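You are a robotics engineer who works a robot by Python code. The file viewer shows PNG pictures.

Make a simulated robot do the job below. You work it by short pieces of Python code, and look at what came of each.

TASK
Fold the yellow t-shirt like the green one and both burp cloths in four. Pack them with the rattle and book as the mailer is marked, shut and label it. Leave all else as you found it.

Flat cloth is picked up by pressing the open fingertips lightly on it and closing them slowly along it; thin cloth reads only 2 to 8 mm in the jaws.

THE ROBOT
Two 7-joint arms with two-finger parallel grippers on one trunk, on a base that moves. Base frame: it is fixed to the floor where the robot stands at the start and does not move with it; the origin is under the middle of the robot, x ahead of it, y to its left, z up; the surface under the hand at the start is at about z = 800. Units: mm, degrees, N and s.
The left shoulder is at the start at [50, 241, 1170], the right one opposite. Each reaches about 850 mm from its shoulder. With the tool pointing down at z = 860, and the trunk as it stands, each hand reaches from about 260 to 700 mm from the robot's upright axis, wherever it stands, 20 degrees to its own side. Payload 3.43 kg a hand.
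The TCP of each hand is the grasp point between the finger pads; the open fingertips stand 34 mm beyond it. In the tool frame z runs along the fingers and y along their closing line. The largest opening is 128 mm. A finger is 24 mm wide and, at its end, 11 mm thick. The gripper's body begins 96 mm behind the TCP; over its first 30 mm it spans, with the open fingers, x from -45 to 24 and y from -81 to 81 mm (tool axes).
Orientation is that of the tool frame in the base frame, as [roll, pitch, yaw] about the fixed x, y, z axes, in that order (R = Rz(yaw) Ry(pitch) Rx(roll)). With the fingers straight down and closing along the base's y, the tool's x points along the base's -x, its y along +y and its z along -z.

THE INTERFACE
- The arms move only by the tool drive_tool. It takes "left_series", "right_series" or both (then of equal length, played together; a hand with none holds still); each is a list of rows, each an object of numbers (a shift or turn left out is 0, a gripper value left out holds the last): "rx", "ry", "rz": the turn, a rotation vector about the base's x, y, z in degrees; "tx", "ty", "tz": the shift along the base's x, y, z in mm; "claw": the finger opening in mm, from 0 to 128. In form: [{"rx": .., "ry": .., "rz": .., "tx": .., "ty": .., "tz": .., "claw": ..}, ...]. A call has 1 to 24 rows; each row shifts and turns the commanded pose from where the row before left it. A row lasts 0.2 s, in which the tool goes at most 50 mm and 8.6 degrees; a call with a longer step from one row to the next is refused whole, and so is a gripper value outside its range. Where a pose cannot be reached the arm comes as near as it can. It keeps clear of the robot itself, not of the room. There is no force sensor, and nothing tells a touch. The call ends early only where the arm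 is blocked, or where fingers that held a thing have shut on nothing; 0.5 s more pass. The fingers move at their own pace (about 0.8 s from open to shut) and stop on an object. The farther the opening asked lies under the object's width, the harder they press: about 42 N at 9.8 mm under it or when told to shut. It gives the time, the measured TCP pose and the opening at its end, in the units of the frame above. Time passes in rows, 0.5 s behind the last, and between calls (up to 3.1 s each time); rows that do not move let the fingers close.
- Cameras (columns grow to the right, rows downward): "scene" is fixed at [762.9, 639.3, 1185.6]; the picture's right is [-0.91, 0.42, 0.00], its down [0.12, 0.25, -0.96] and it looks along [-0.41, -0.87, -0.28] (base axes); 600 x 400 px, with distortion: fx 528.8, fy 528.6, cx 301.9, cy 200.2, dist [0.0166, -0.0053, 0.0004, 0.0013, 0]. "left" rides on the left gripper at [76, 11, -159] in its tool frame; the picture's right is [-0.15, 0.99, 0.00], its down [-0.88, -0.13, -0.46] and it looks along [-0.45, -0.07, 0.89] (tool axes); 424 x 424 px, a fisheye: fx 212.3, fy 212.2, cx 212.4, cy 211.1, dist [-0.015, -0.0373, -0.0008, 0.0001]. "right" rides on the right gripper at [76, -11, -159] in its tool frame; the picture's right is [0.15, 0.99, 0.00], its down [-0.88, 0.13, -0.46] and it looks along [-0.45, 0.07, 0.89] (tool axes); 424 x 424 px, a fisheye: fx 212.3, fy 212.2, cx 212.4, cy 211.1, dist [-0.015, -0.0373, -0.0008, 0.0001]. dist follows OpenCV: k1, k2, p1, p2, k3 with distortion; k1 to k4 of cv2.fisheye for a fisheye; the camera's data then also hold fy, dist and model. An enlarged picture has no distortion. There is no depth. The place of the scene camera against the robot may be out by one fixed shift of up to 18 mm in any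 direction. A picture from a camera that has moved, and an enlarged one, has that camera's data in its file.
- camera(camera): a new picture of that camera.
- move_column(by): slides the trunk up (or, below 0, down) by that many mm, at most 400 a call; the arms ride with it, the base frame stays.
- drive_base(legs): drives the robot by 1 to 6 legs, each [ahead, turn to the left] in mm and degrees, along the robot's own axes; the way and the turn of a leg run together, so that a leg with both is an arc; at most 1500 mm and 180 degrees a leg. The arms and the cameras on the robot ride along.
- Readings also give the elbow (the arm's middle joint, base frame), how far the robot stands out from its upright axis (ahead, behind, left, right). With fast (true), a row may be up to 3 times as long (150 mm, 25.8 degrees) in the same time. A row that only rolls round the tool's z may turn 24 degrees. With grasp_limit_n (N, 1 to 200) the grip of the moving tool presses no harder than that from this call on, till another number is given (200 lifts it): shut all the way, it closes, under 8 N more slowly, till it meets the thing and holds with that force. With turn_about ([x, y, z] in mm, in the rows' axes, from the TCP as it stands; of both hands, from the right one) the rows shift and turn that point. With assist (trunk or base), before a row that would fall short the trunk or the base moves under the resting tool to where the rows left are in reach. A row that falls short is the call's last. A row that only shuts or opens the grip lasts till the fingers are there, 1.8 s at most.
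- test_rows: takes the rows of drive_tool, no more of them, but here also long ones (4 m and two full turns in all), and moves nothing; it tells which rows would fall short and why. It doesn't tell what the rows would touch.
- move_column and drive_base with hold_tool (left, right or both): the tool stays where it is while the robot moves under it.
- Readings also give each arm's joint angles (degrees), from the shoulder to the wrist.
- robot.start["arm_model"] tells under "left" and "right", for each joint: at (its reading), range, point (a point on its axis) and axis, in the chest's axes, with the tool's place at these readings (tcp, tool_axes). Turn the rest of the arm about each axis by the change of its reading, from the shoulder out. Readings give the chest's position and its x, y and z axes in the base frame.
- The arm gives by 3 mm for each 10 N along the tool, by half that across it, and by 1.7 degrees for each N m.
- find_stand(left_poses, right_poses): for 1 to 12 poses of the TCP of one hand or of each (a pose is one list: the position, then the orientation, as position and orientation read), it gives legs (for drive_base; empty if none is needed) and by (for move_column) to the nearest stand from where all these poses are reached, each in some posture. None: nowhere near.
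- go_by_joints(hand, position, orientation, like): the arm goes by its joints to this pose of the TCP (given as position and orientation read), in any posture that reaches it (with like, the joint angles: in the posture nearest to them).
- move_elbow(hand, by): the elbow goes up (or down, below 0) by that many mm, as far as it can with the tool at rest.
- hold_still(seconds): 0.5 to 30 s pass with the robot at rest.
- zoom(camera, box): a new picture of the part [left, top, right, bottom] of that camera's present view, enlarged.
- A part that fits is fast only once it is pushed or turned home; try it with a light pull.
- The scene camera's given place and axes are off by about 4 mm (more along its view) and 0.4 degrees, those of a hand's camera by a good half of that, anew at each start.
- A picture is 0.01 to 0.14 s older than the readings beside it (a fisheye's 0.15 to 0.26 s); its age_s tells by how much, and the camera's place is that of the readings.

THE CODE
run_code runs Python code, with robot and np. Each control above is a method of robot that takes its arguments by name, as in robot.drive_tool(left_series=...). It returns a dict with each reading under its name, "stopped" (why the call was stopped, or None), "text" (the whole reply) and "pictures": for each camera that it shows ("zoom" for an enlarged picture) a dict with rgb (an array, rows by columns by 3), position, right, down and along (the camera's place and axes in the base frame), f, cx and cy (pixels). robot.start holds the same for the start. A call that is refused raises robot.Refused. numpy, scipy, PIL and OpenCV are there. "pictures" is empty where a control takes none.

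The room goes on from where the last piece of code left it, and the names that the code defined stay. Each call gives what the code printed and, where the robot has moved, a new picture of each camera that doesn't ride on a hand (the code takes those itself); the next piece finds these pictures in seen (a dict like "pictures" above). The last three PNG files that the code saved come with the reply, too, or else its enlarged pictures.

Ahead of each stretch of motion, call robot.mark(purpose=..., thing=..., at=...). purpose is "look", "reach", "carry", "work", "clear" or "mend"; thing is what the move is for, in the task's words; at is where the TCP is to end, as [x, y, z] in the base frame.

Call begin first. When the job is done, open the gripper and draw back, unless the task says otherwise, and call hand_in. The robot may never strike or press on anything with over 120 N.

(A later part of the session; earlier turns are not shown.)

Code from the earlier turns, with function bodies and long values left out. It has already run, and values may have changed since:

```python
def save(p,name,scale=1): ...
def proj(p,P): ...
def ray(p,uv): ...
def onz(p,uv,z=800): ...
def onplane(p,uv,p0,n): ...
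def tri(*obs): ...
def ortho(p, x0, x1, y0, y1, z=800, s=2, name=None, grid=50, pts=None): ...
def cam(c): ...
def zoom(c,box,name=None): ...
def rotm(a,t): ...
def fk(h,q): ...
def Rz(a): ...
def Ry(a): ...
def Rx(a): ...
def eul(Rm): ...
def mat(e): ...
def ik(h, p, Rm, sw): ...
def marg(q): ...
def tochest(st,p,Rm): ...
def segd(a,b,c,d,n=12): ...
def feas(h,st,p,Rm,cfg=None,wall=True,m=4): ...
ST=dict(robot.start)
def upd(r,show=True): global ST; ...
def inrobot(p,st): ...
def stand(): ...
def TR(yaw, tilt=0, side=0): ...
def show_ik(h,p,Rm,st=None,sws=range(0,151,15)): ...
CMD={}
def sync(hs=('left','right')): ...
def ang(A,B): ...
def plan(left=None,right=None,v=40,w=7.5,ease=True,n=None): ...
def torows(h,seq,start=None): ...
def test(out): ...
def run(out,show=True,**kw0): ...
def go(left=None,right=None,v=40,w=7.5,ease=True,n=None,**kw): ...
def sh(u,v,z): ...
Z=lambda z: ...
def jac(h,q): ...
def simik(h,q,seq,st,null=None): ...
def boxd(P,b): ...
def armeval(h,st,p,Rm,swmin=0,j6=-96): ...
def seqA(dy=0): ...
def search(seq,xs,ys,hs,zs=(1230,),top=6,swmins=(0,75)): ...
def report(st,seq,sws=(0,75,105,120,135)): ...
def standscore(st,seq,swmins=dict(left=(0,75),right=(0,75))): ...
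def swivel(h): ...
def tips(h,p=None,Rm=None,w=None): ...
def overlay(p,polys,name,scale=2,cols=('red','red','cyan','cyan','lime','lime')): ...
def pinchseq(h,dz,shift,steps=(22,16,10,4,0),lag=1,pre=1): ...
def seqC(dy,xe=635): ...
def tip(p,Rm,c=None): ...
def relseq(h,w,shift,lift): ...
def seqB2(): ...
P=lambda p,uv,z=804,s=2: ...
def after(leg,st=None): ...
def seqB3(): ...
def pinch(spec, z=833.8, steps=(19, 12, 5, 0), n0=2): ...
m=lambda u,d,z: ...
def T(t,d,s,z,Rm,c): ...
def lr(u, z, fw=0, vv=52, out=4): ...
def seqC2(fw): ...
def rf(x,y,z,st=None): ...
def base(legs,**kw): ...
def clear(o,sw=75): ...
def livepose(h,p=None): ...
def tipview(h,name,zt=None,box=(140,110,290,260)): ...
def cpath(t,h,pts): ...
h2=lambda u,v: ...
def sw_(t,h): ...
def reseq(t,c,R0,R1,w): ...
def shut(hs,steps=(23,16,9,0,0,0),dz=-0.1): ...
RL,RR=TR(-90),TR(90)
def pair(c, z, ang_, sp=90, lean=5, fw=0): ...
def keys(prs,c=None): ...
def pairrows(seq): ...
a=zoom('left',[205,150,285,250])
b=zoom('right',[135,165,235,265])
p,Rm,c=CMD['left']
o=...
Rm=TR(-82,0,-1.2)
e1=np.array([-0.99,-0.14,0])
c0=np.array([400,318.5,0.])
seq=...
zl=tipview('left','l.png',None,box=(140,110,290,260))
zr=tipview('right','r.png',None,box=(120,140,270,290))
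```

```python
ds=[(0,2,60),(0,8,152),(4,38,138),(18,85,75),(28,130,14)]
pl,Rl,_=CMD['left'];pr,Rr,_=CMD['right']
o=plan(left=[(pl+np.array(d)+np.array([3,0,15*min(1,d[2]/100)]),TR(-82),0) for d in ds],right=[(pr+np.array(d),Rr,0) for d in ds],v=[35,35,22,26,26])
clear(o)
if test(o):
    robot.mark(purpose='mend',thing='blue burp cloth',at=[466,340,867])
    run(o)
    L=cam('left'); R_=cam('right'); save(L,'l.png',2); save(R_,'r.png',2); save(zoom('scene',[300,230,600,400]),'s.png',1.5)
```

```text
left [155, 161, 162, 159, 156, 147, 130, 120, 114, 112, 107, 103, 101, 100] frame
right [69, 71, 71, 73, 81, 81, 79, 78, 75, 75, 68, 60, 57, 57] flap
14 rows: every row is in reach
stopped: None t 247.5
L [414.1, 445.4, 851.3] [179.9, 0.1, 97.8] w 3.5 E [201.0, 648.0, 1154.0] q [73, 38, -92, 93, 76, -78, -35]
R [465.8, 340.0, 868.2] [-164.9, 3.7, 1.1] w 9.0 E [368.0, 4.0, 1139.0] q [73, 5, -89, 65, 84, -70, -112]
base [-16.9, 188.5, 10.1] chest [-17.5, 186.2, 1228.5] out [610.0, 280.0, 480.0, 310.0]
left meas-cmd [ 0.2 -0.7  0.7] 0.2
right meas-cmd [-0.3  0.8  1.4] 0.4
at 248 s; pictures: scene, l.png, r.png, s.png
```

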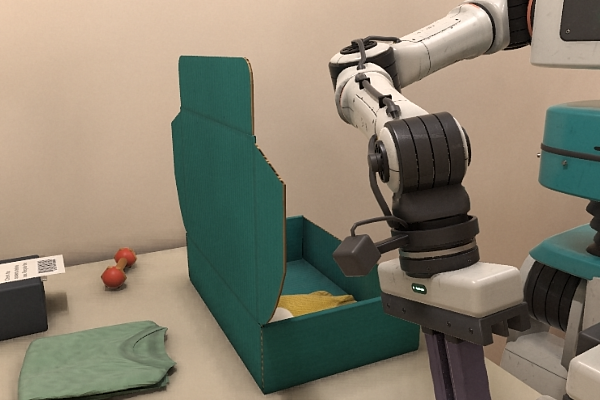

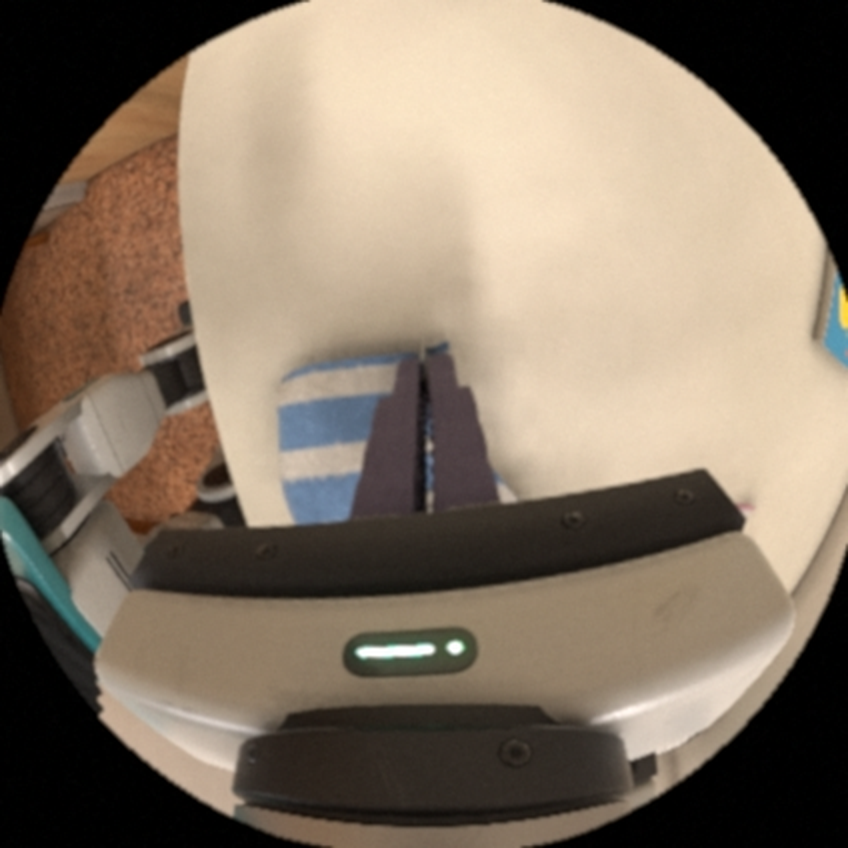

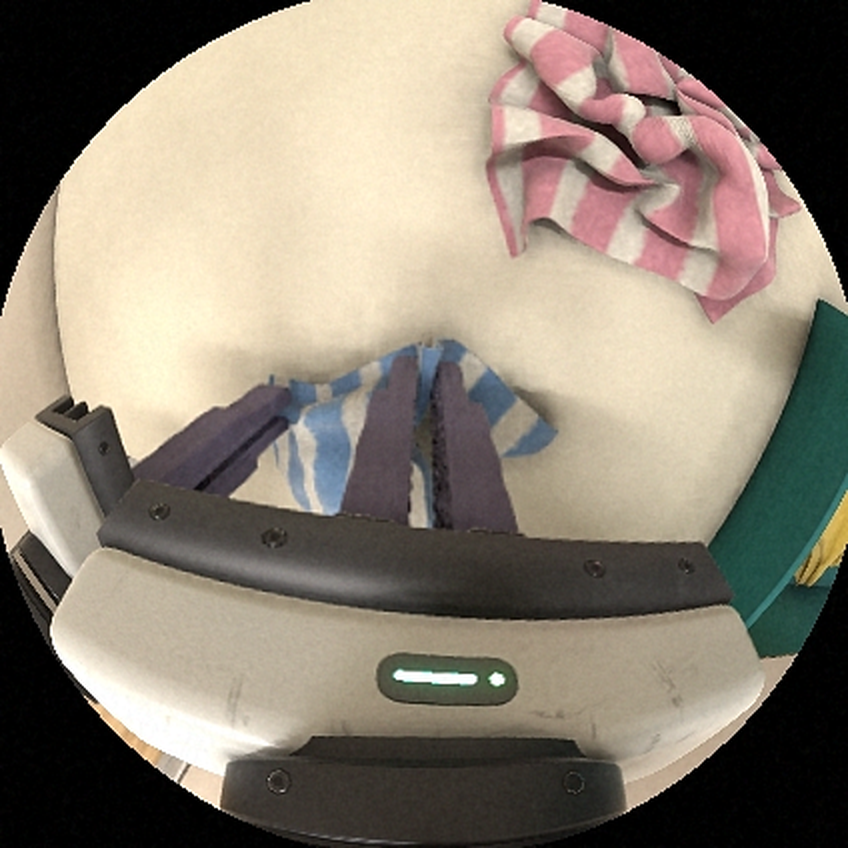

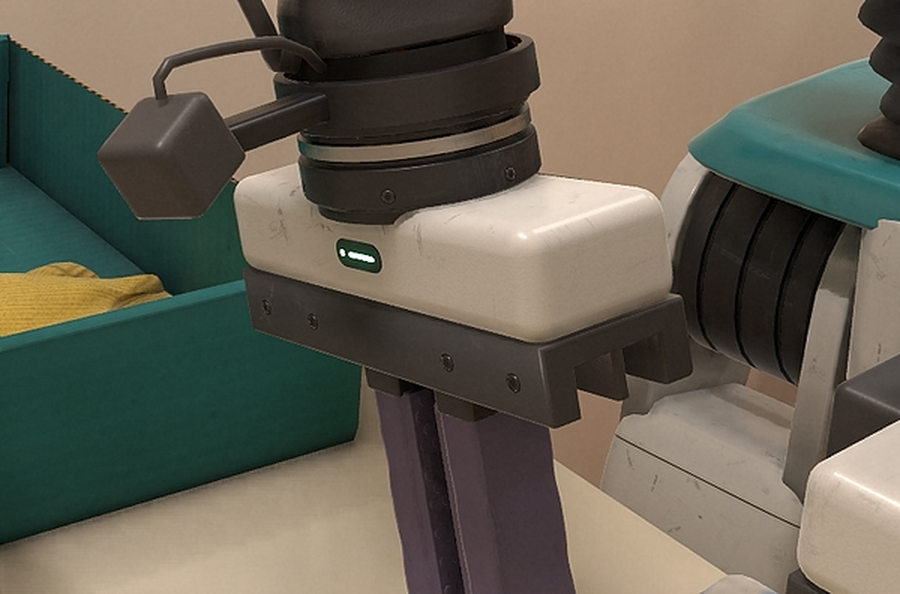

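```python
PK1=R_; PK1z=zoom('right',[230,0,410,180])
zr=zoom('right',[200,160,300,260]); save(zr,'r.png',2); ortho(R_,300,560,180,480,803,2.5,'o.png'); save(PK1z,'p.png',2)
```

```text
at 248 s; pictures: r.png, o.png, p.png
```

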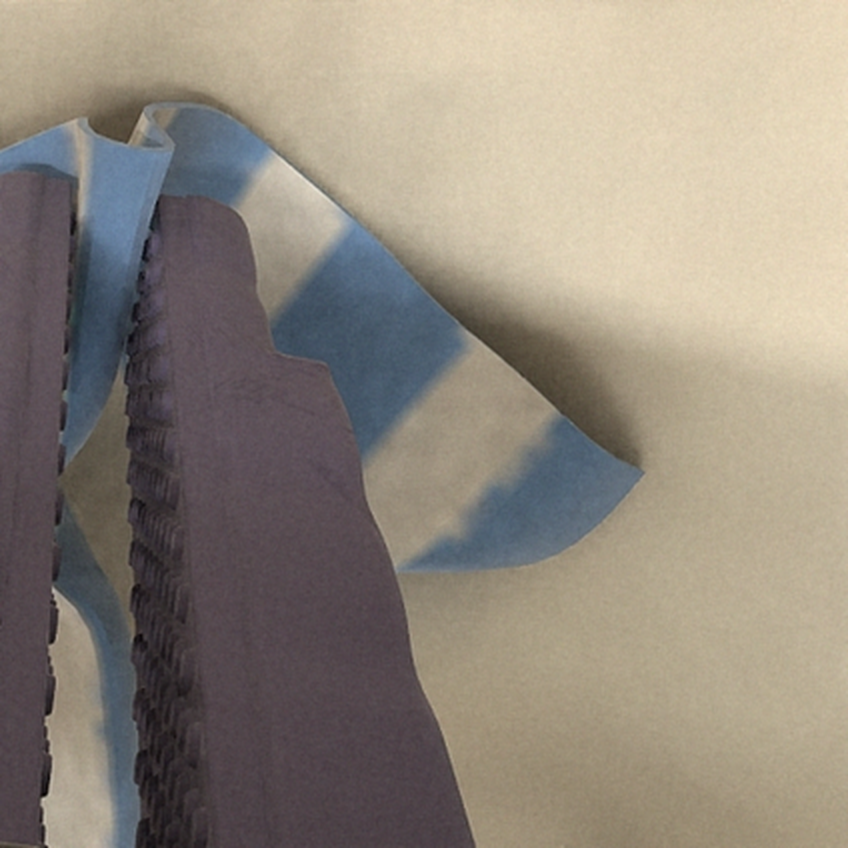

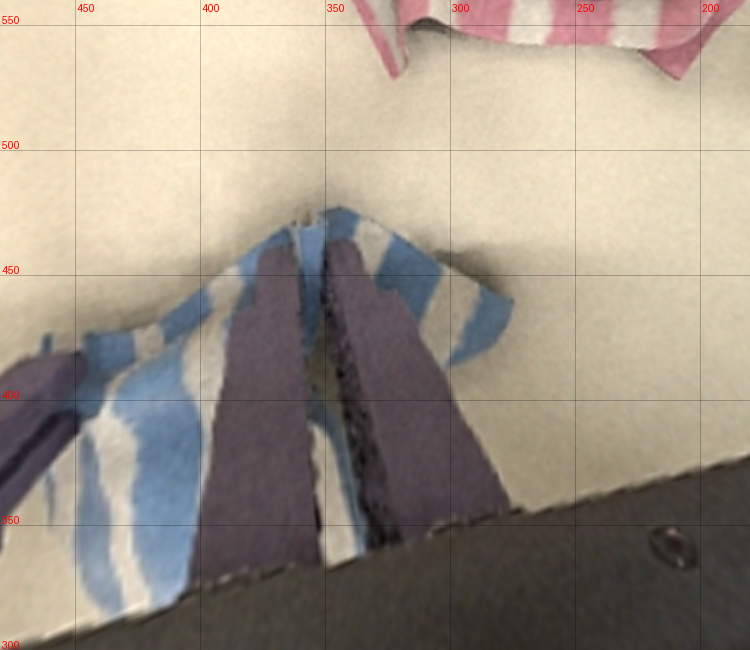

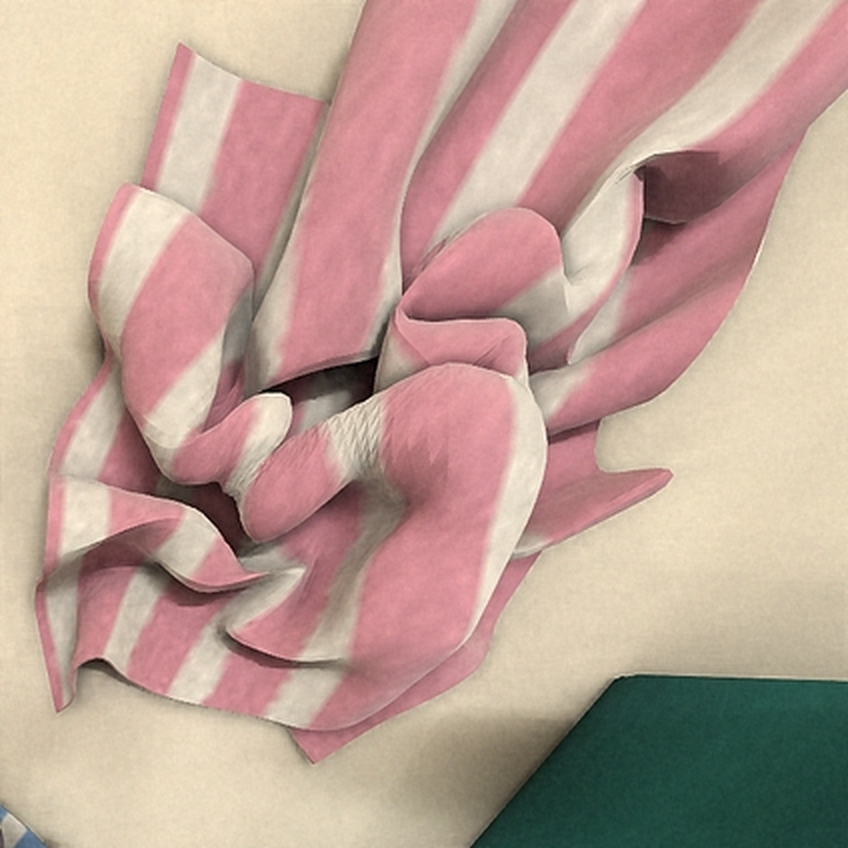

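```python
robot.mark(purpose='mend',thing='blue burp cloth',at=[418,302,872])
p,Rm,c=CMD['right']
run({'right':[(p+np.array([0,-1,1]),Rm,18),(p+np.array([0,-5,3]),Rm,32)]},show=False)
o=plan(right=[tip((455,322,872),TR(165,0,-8),44),tip((435,298,868),TR(110),44),tip((418,302,840),TR(62),44)],v=30,w=8.4)
clear(o)
if test(o):
    run(o)
    zr=tipview('right','r.png',803,box=(140,110,290,260)); R_=cam('right'); ortho(R_,300,520,220,470,803,3,'o.png')
```

```text
right [67, 91, 103, 106, 109, 110, 111, 111, 111, 112, 113, 114, 115, 116, 117, 118] flap
16 rows: every row is in reach
stopped: None t 252.0
L [413.6, 445.9, 850.7] [-180.0, -0.1, 97.9] w 3.5 E [201.0, 647.0, 1153.0] q [73, 38, -93, 93, 76, -78, -35]
R [418.4, 302.3, 874.9] [-179.9, -0.1, -118.0] w 43.8 E [368.0, 8.0, 1142.0] q [74, 4, -90, 77, 75, -85, 22]
base [-16.9, 188.5, 10.1] chest [-17.5, 186.3, 1228.1] out [540.0, 280.0, 480.0, 300.0]
right meas-cmd [0.4 0.3 0.9] 0.1
at 252 s; pictures: scene, r.png, o.png
```

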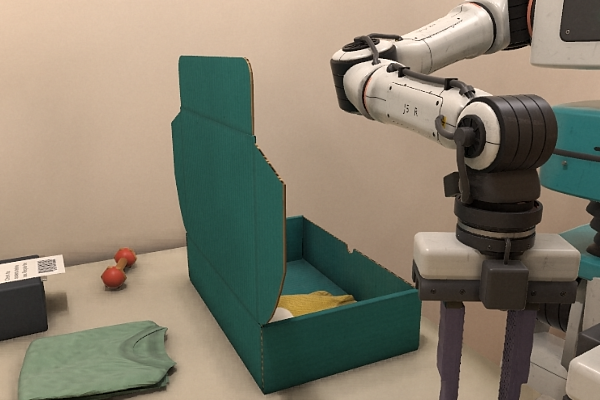

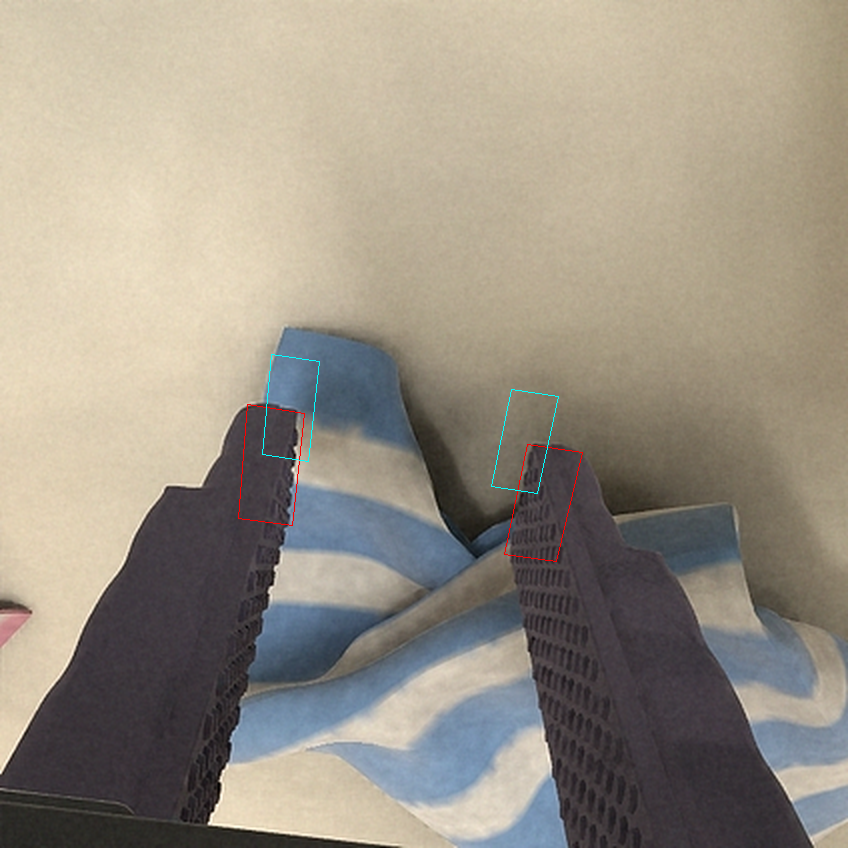

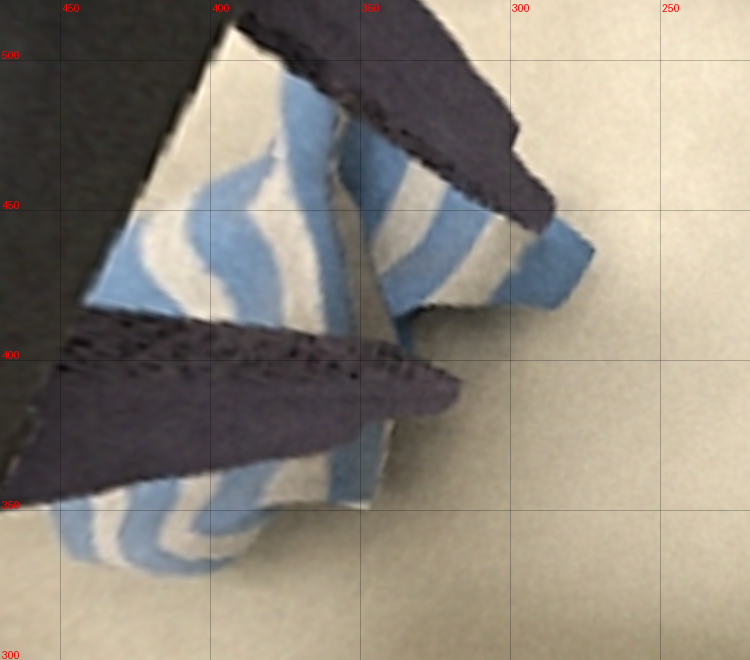

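```python
Rm=TR(68,0,3); d=np.array([np.cos(np.radians(-22)),np.sin(np.radians(-22)),0]); F=np.array([440,286,0.])
def farpose(w,z,wc): 
    q=F-(w/2+5.5)*d; q[2]=z+(w/2+5.5)*np.sin(np.radians(3)); return tip(q,Rm,wc)
seq=[farpose(42,818,42),farpose(42,803,42),farpose(42,800.3,42),farpose(40,800.3,33),farpose(32,800.3,24),farpose(23,800.3,15),farpose(14,800.3,7),farpose(7,800.4,0),farpose(4,800.5,0),farpose(4,800.8,0),farpose(4,801.5,0)]
run({'right':seq})
zr=tipview('right','r.png',None,box=(160,130,270,240))
```

```text
stopped: None t 255.0
L [413.6, 445.9, 850.7] [-180.0, -0.1, 97.9] w 3.5 E [201.0, 647.0, 1153.0] q [73, 38, -93, 93, 76, -78, -35]
R [434.9, 287.9, 836.4] [176.8, 0.0, -112.0] w 2.2 E [365.0, -1.0, 1127.0] q [71, 6, -92, 71, 76, -80, 9]
base [-16.9, 188.5, 10.1] chest [-17.5, 186.3, 1228.1] out [540.0, 280.0, 480.0, 310.0]
right meas-cmd [ 0.2 -0.2  0.6] 0.2
at 255 s; pictures: scene, r.png
```

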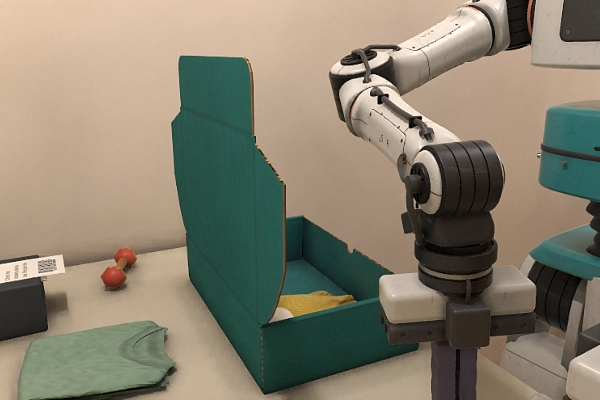

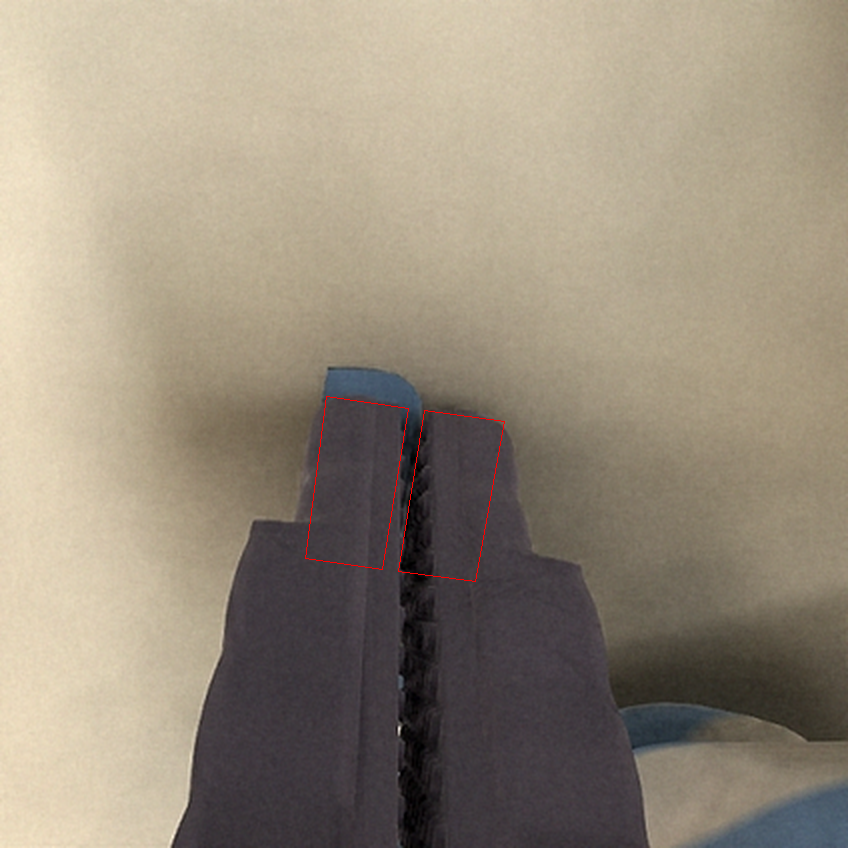

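```python
o=plan(left=[tip((425,445,880),TR(-86)),tip((460,443,980),RL),tip((492,441,1062),RL)],right=[tip((440,268,875),TR(78)),tip((462,222,980),RR),tip((492,203,1062),RR)],v=[30,38,32])
clear(o)
if test(o):
    robot.mark(purpose='mend',thing='blue burp cloth',at=[492,322,1096])
    run(o)
save(zoom('scene',[300,150,600,400]),'s.png',1.5)
zl=tipview('left','l.png',None,box=(160,110,270,220)); zr=tipview('right','r.png',None,box=(160,110,270,220))
```

```text
left [99, 98, 98, 96, 101, 107, 115, 125, 136, 144] frame
right [89, 93, 101, 103, 94, 92, 98, 107, 121, 130] flap
10 rows: every row is in reach
stopped: None t 257.4
L [492.2, 436.0, 1098.4] [180.0, 0.7, 89.6] w 3.5 E [248.0, 601.0, 1269.0] q [98, 26, -82, 73, 94, -102, -53]
R [491.2, 205.7, 1098.2] [180.0, 0.7, -89.7] w 2.2 E [382.0, -67.0, 1261.0] q [96, 18, -79, 79, 93, -103, -18]
base [-16.9, 188.5, 10.1] chest [-17.5, 186.3, 1228.3] out [610.0, 280.0, 430.0, 390.0]
left meas-cmd [ 0.2 -5.   2.4] 0.8
right meas-cmd [-0.8  2.7  2.2] 0.8
at 259 s; pictures: scene, s.png, l.png, r.png
```

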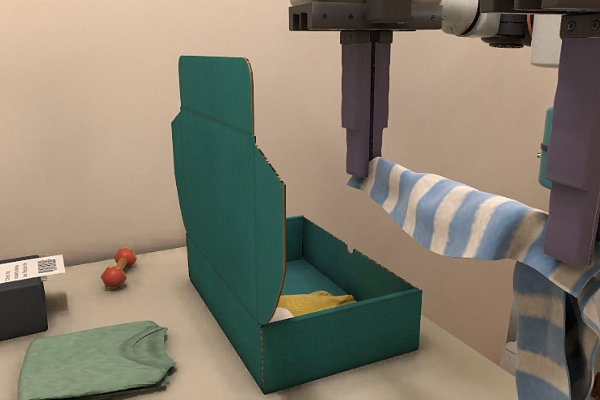

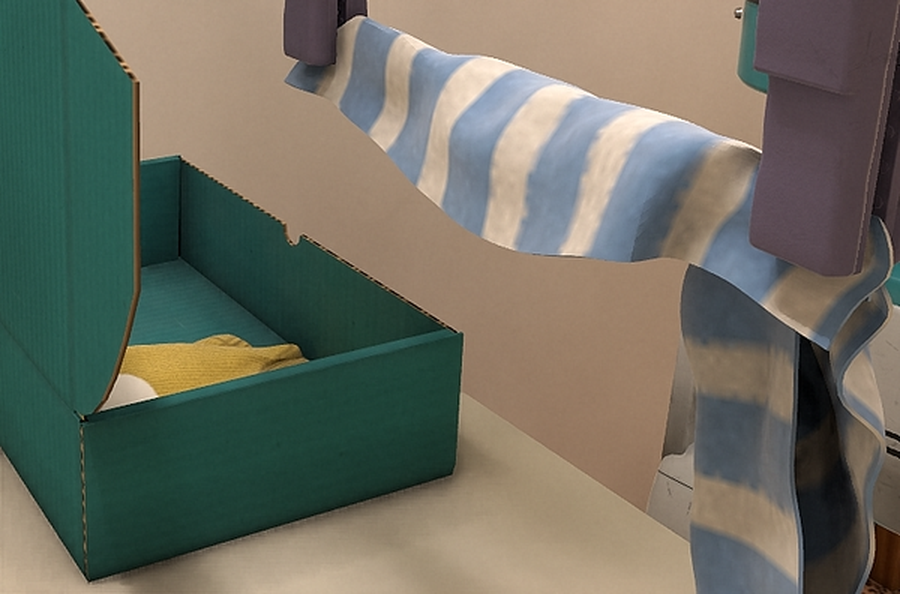

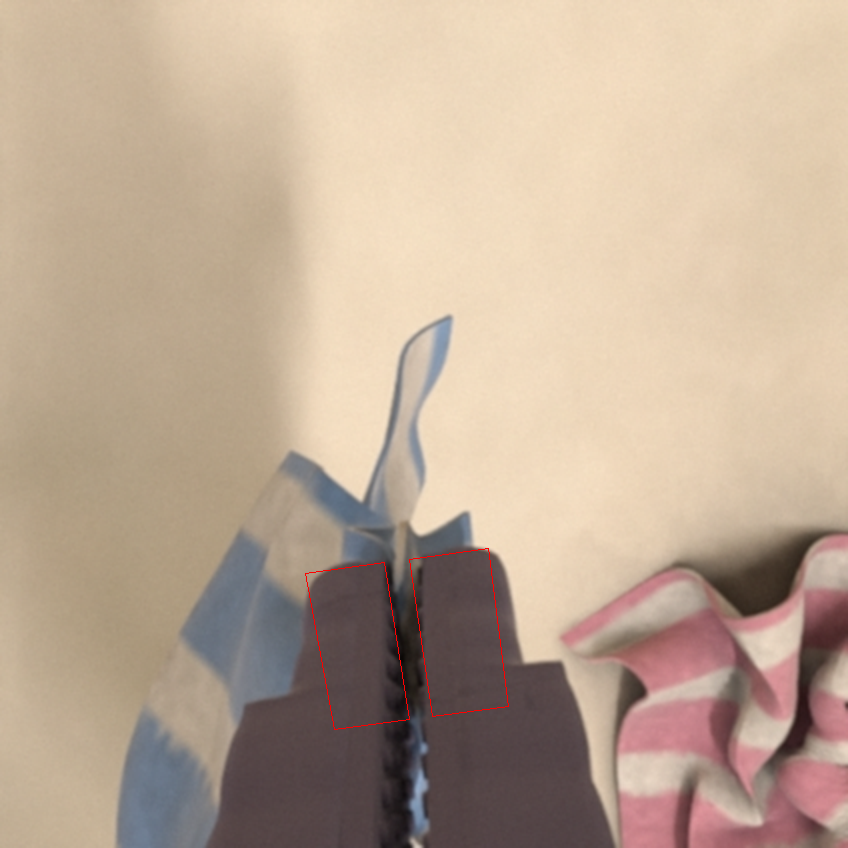

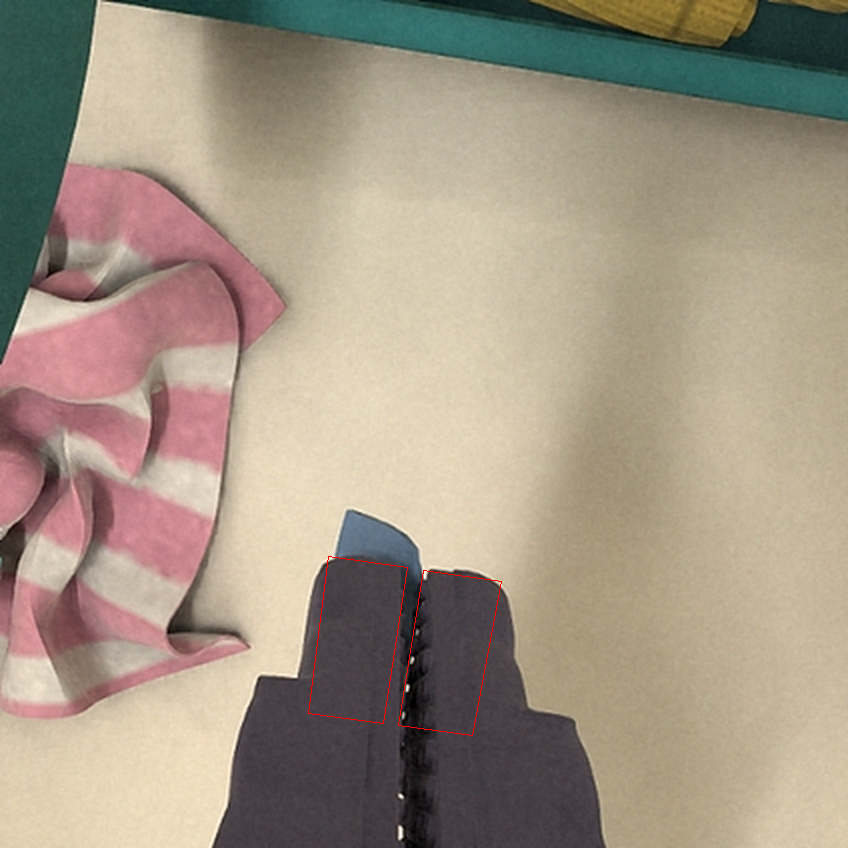

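```python
a=zoom('scene',[490,190,600,330]); b=zoom('left',[185,155,235,205]); c=cam('left')
save(a,'a.png',2);save(b,'b.png',2);save(c,'c.png',2)
```

```text
at 259 s; pictures: a.png, b.png, c.png
```

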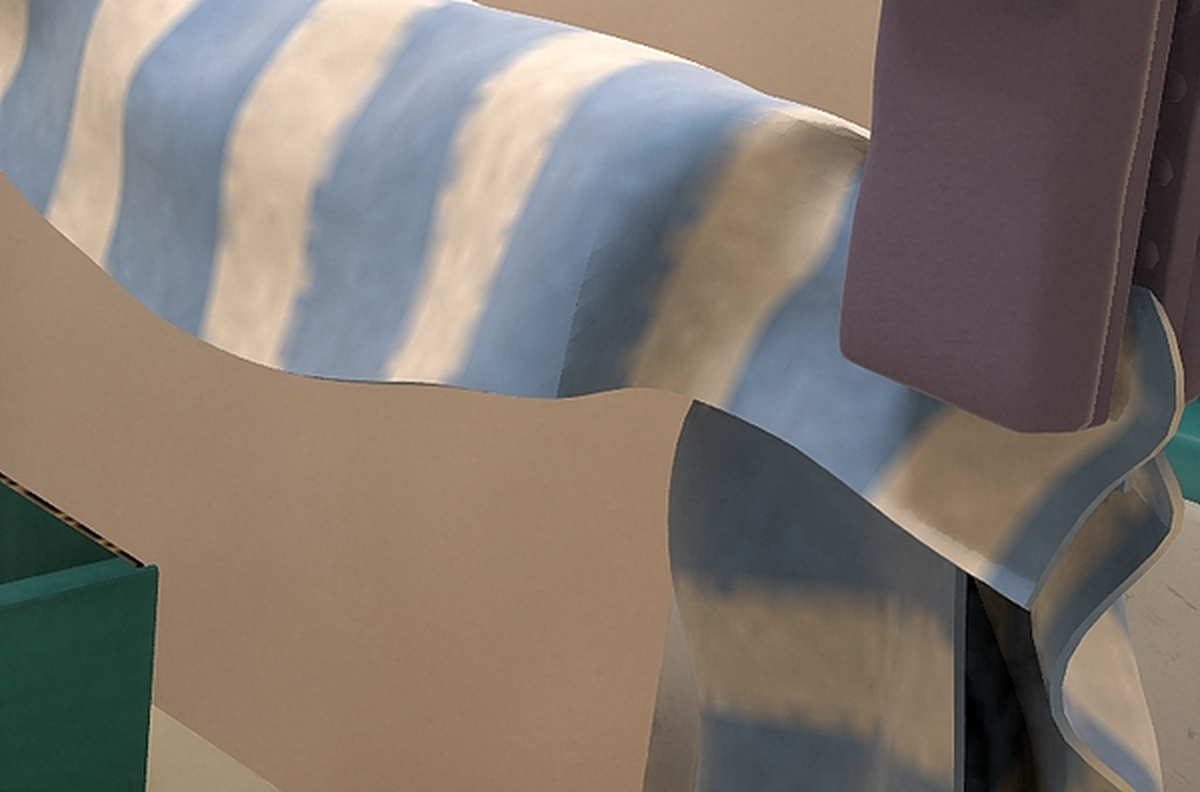

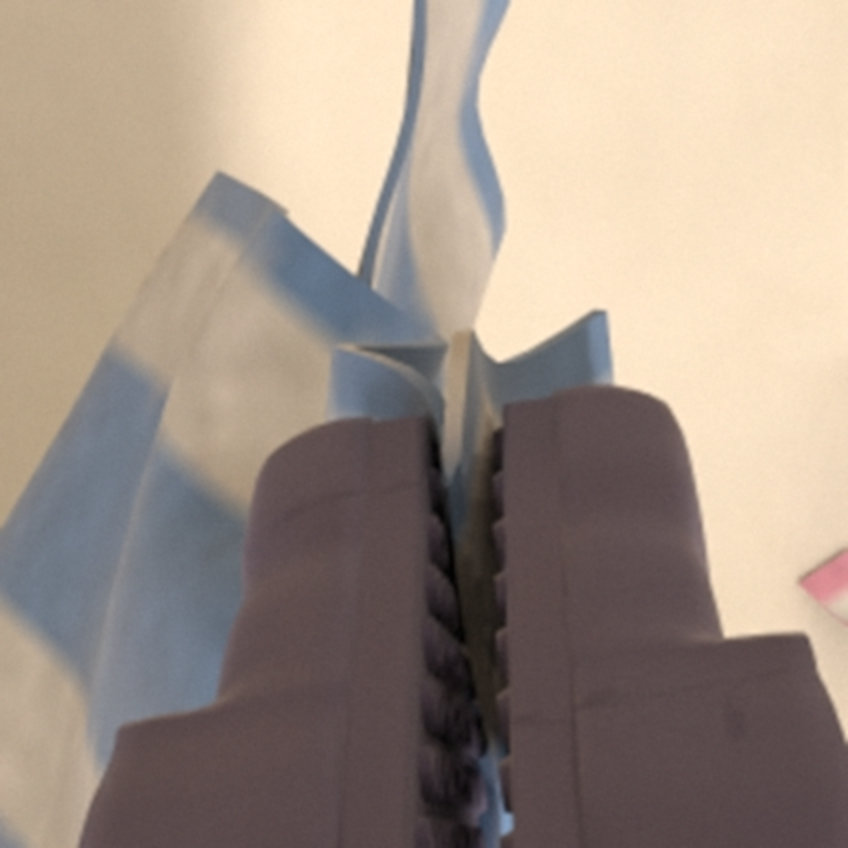

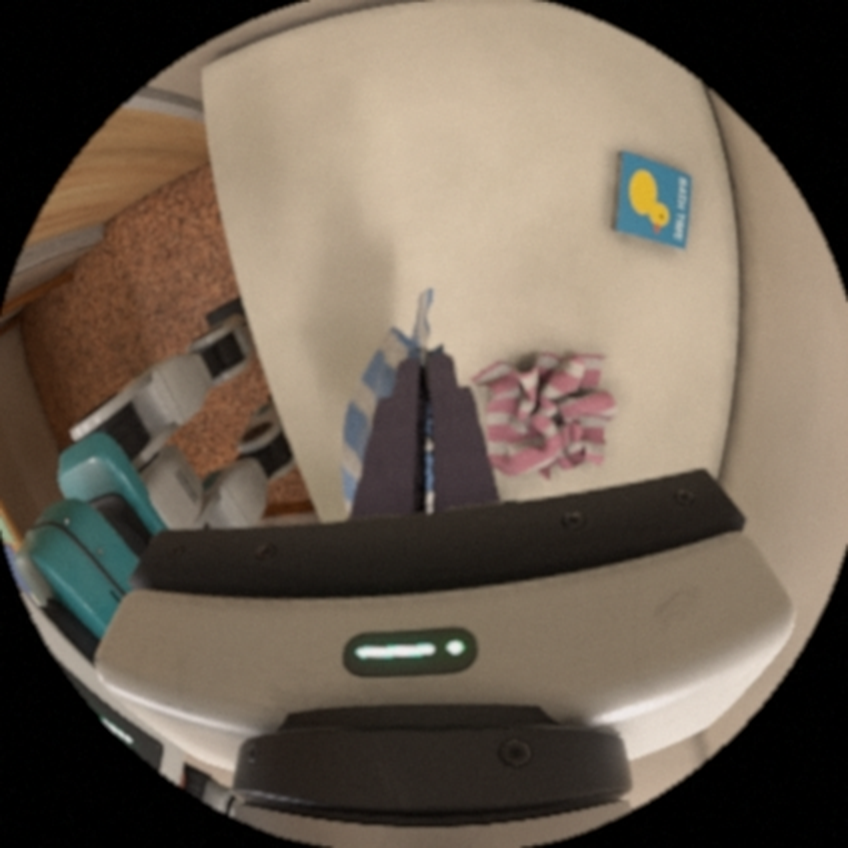

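```python
robot.mark(purpose='mend',thing='blue burp cloth',at=[492,445,1096])
p,Rm,c=CMD['left']
run({'left':[(p+np.array([0,dy,0]),Rm,0) for dy in(0.3,1,2,3,4)]},grasp_limit_n=8)
print(ST['left_width'],ST['right_width'],ST['right_position'])
save(zoom('scene',[300,150,600,400]),'s.png',1.5)
zl=tipview('left','l.png',None,box=(160,110,270,220))
```

```text
stopped: None t 260.6
L [492.3, 443.6, 1096.5] [-179.8, 0.0, 89.8] w 3.8 E [246.0, 603.0, 1268.0] q [98, 27, -83, 73, 93, -102, -54]
R [491.8, 203.3, 1097.0] [180.0, 0.0, -90.0] w 2.2 E [382.0, -67.0, 1261.0] q [96, 18, -79, 79, 93, -104, -18]
base [-16.9, 188.5, 10.1] chest [-17.5, 186.4, 1228.3] out [620.0, 280.0, 430.0, 390.0]
left meas-cmd [ 0.3 -1.4  0.5] 0.3
3.8 2.2 [491.8, 203.3, 1097.0]
at 261 s; pictures: scene, s.png, l.png
```

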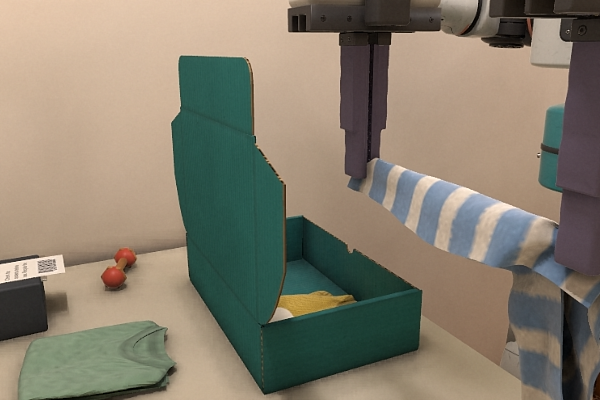

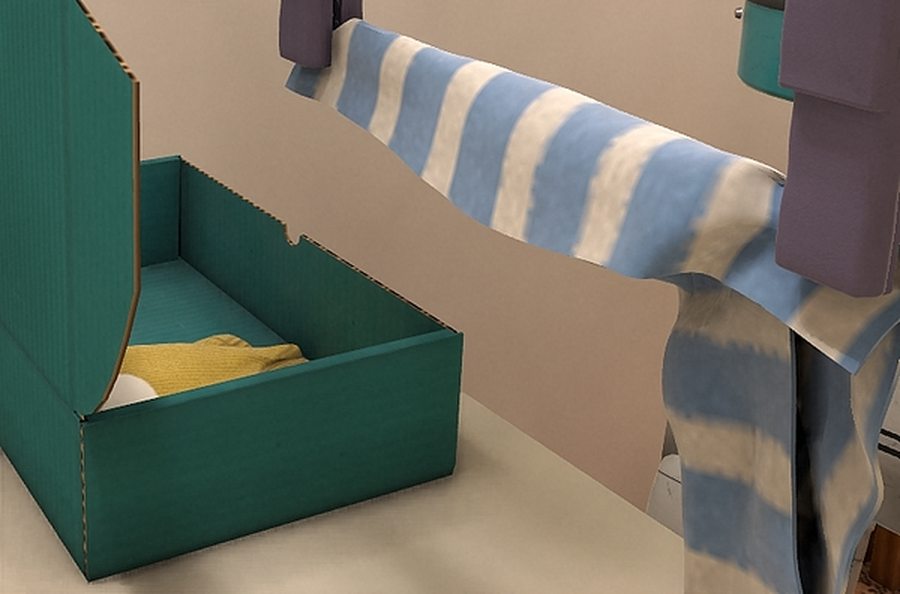

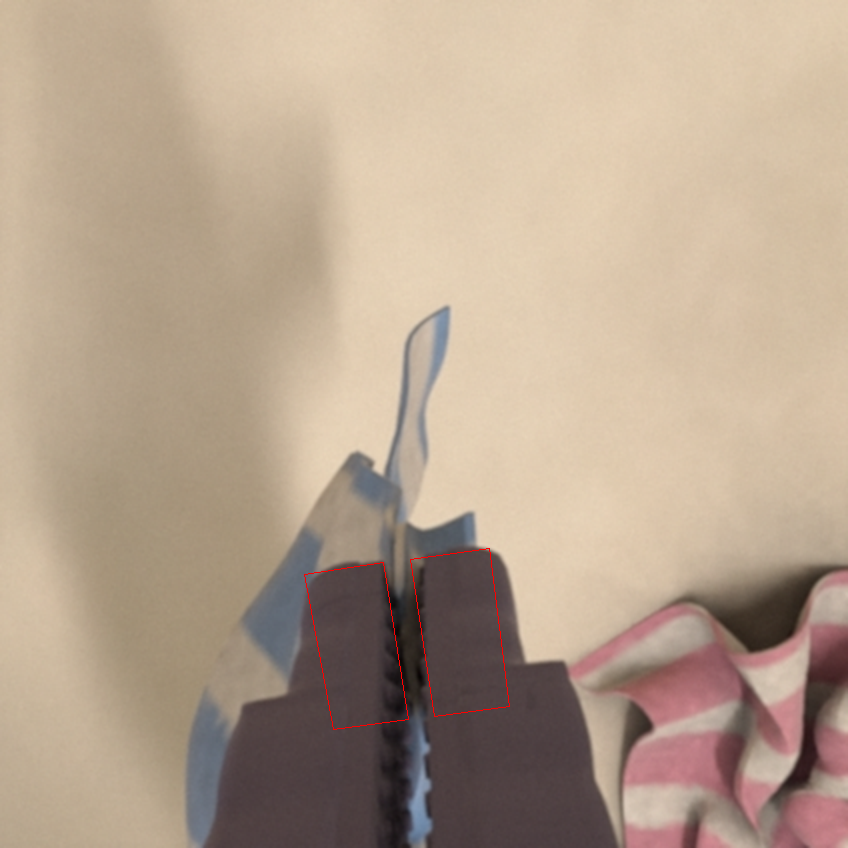

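```python
robot.mark(purpose='mend',thing='blue burp cloth',at=[500,436,880])
Lp=[(440,442,1058),(405,441,1030),(412,440,985),(450,439,905),(490,437,835),(505,436,806)]
Rp=[(465,208,1045),(445,208,1010),(445,208,970),(460,206,910),(478,203,855),(484,202,830)]
o=plan(left=[tip(p,RL) for p in Lp],right=[tip(p,RR) for p in Rp],v=[30,28,32,36,32,22])
clear(o)
if test(o):
    run(o,grasp_limit_n=200)
    zl=tipview('left','l.png',None,box=(120,110,290,280))
```

```text
left [129, 110, 94, 83, 82, 86, 94, 107, 123, 137, 151, 164, 170] frame
right [129, 130, 129, 120, 108, 97, 87, 79, 73, 66, 53, 43, 39] flap
13 rows: every row is in reach
stopped: None t 264.4
L [505.7, 435.9, 843.6] [-179.8, 0.2, 89.8] w 3.2 E [251.0, 579.0, 1147.0] q [74, 22, -91, 64, 80, -78, -57]
R [483.7, 202.1, 865.1] [180.0, -0.1, -90.0] w 2.2 E [373.0, -72.0, 1149.0] q [75, 19, -91, 80, 77, -82, -18]
base [-16.9, 188.5, 10.1] chest [-18.2, 186.2, 1228.5] out [630.0, 280.0, 400.0, 380.0]
left meas-cmd [ 0.7 -0.1  3.6] 0.3
right meas-cmd [-0.3  0.1  1.1] 0.1
at 264 s; pictures: scene, l.png
```

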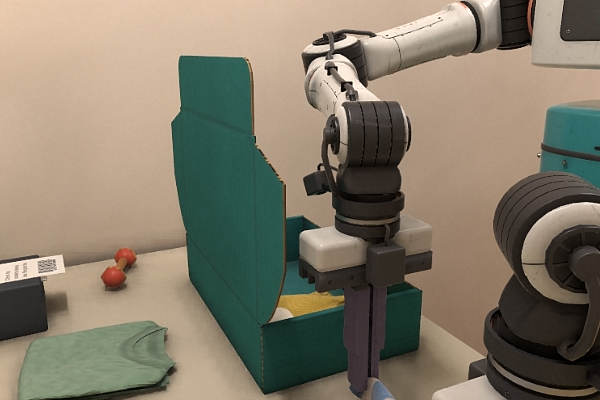

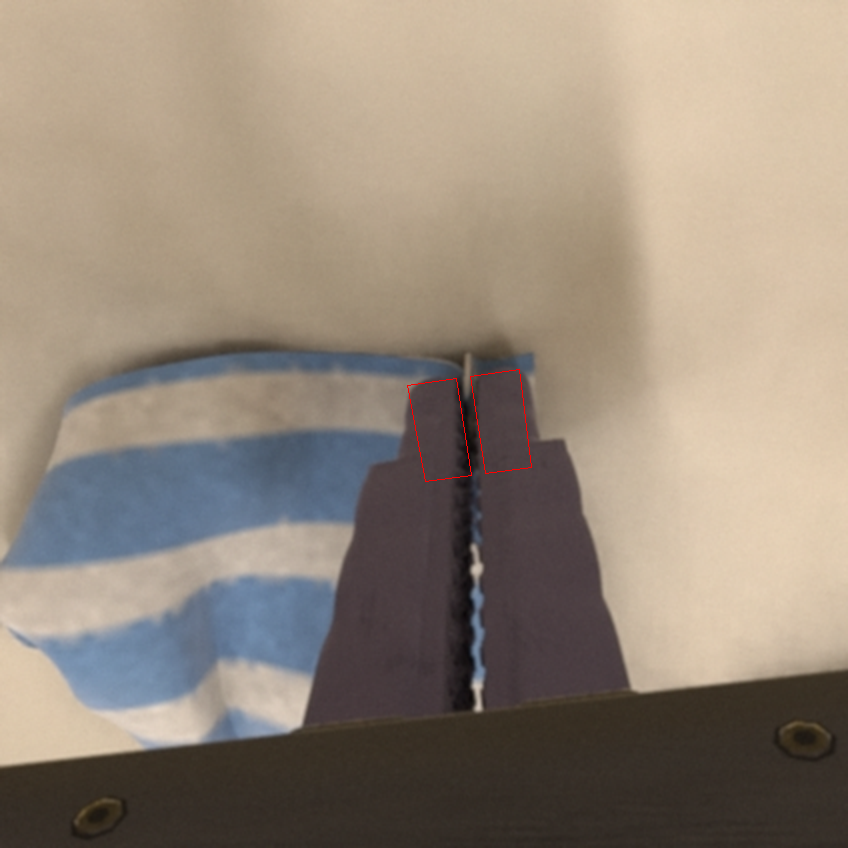

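```python
seq=[(506,806,12,-1),(511,805,23,-2),(517,804,34,-3),(523,803.5,44,-4),(531,803.3,44,-5),(540,803.3,44,-5),(541,818,44,-3),(538,842,44,0)]
o={'left':[tip((x,435,z),TR(-90,0,s),c) for x,z,c,s in seq]}
run(o)
zl=tipview('left','l.png',None,box=(110,110,290,290)); L=cam('left'); ortho(L,340,620,300,520,803,3,'o.png')
```

```text
stopped: None t 266.5
L [538.7, 435.1, 876.1] [-179.9, -0.2, 89.8] w 44.2 E [269.0, 554.0, 1166.0] q [78, 17, -91, 54, 83, -80, -62]
R [484.2, 201.8, 865.0] [180.0, -0.1, -90.0] w 2.2 E [373.0, -73.0, 1149.0] q [75, 19, -91, 80, 77, -82, -18]
base [-16.9, 188.5, 10.1] chest [-17.4, 186.3, 1228.2] out [660.0, 280.0, 370.0, 380.0]
left meas-cmd [0.7 0.1 0.1] 0.3
at 266 s; pictures: scene, l.png, o.png
```

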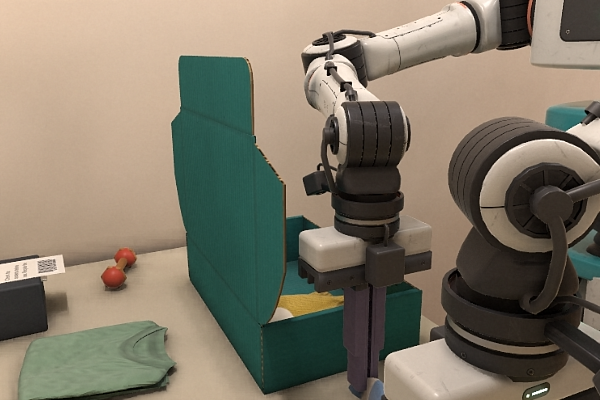

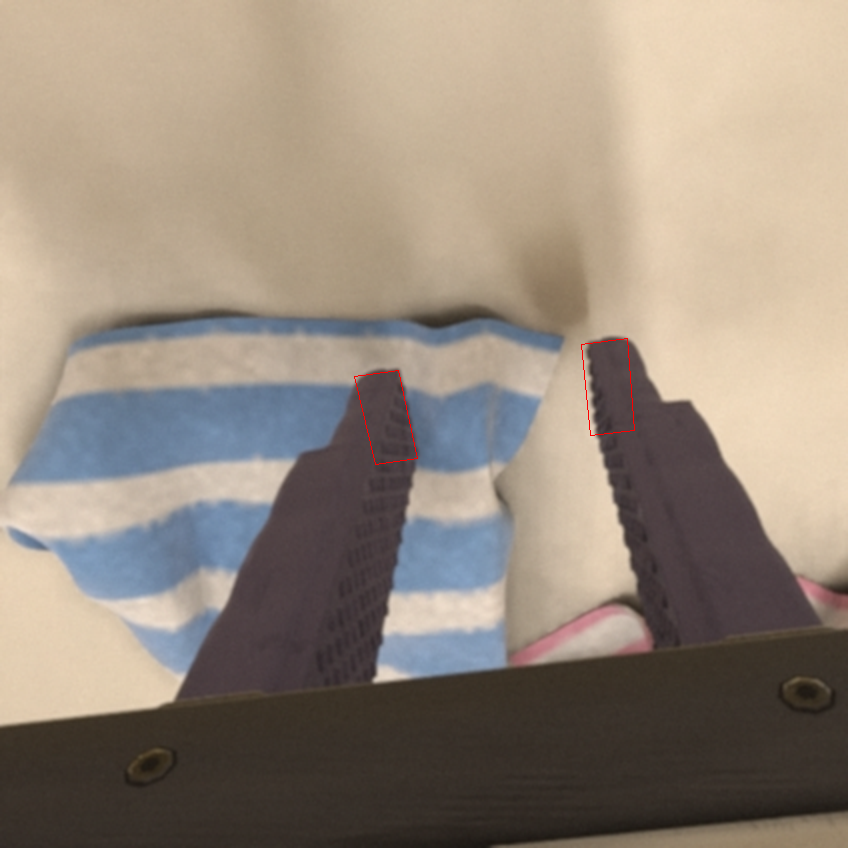

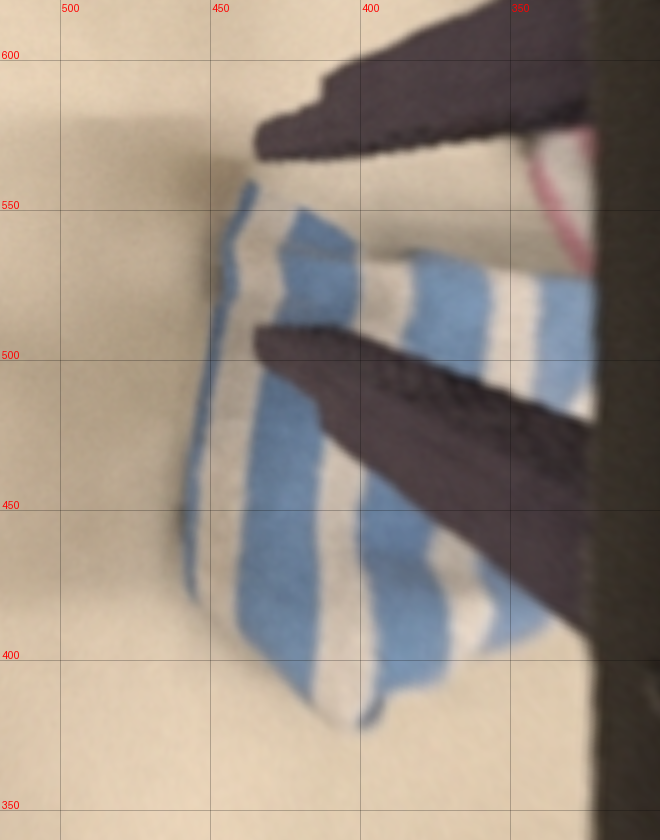

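```python
def farL(xf,y,z,w,s,wc=None):
    # xf: inner face of the far finger
    return tip((xf-w/2,y,z+(w/2+5.5)*np.sin(np.radians(-s))),TR(-90,0,s),w if wc is None else wc)
seq=[farL(547,425,822,44,-2),farL(546,424,804,44,-4),farL(546,424,800.4,44,-4),farL(556,424,800.3,44,-4),farL(570,424,800.3,44,-4),farL(582,424,800.3,44,-3),farL(584,424,800.3,44,-2)]
pr,Rr,_=CMD['right']
o={'left':seq,'right':[(pr+np.array([0,20,15])*f,Rr,0) for f in(0.15,0.35,0.55,0.75,0.9,1,1)]}
if test(o):
    run(o)
    zl=tipview('left','l.png',None,box=(130,120,280,270))
```

```text
7 rows: every row is in reach
stopped: None t 268.3
L [563.6, 423.6, 836.5] [-177.7, 0.1, 89.8] w 44.2 E [286.0, 474.0, 1146.0] q [75, 2, -89, 25, 84, -78, -76]
R [484.3, 222.1, 880.2] [180.0, -0.1, -90.0] w 2.2 E [376.0, -55.0, 1155.0] q [76, 16, -90, 77, 78, -84, -18]
base [-16.9, 188.5, 10.1] chest [-17.6, 186.1, 1228.2] out [690.0, 280.0, 300.0, 370.0]
left meas-cmd [ 0.4 -0.4  1.3] 0.4
right meas-cmd [0.3 0.1 1.2] 0.1
at 268 s; pictures: scene, l.png
```

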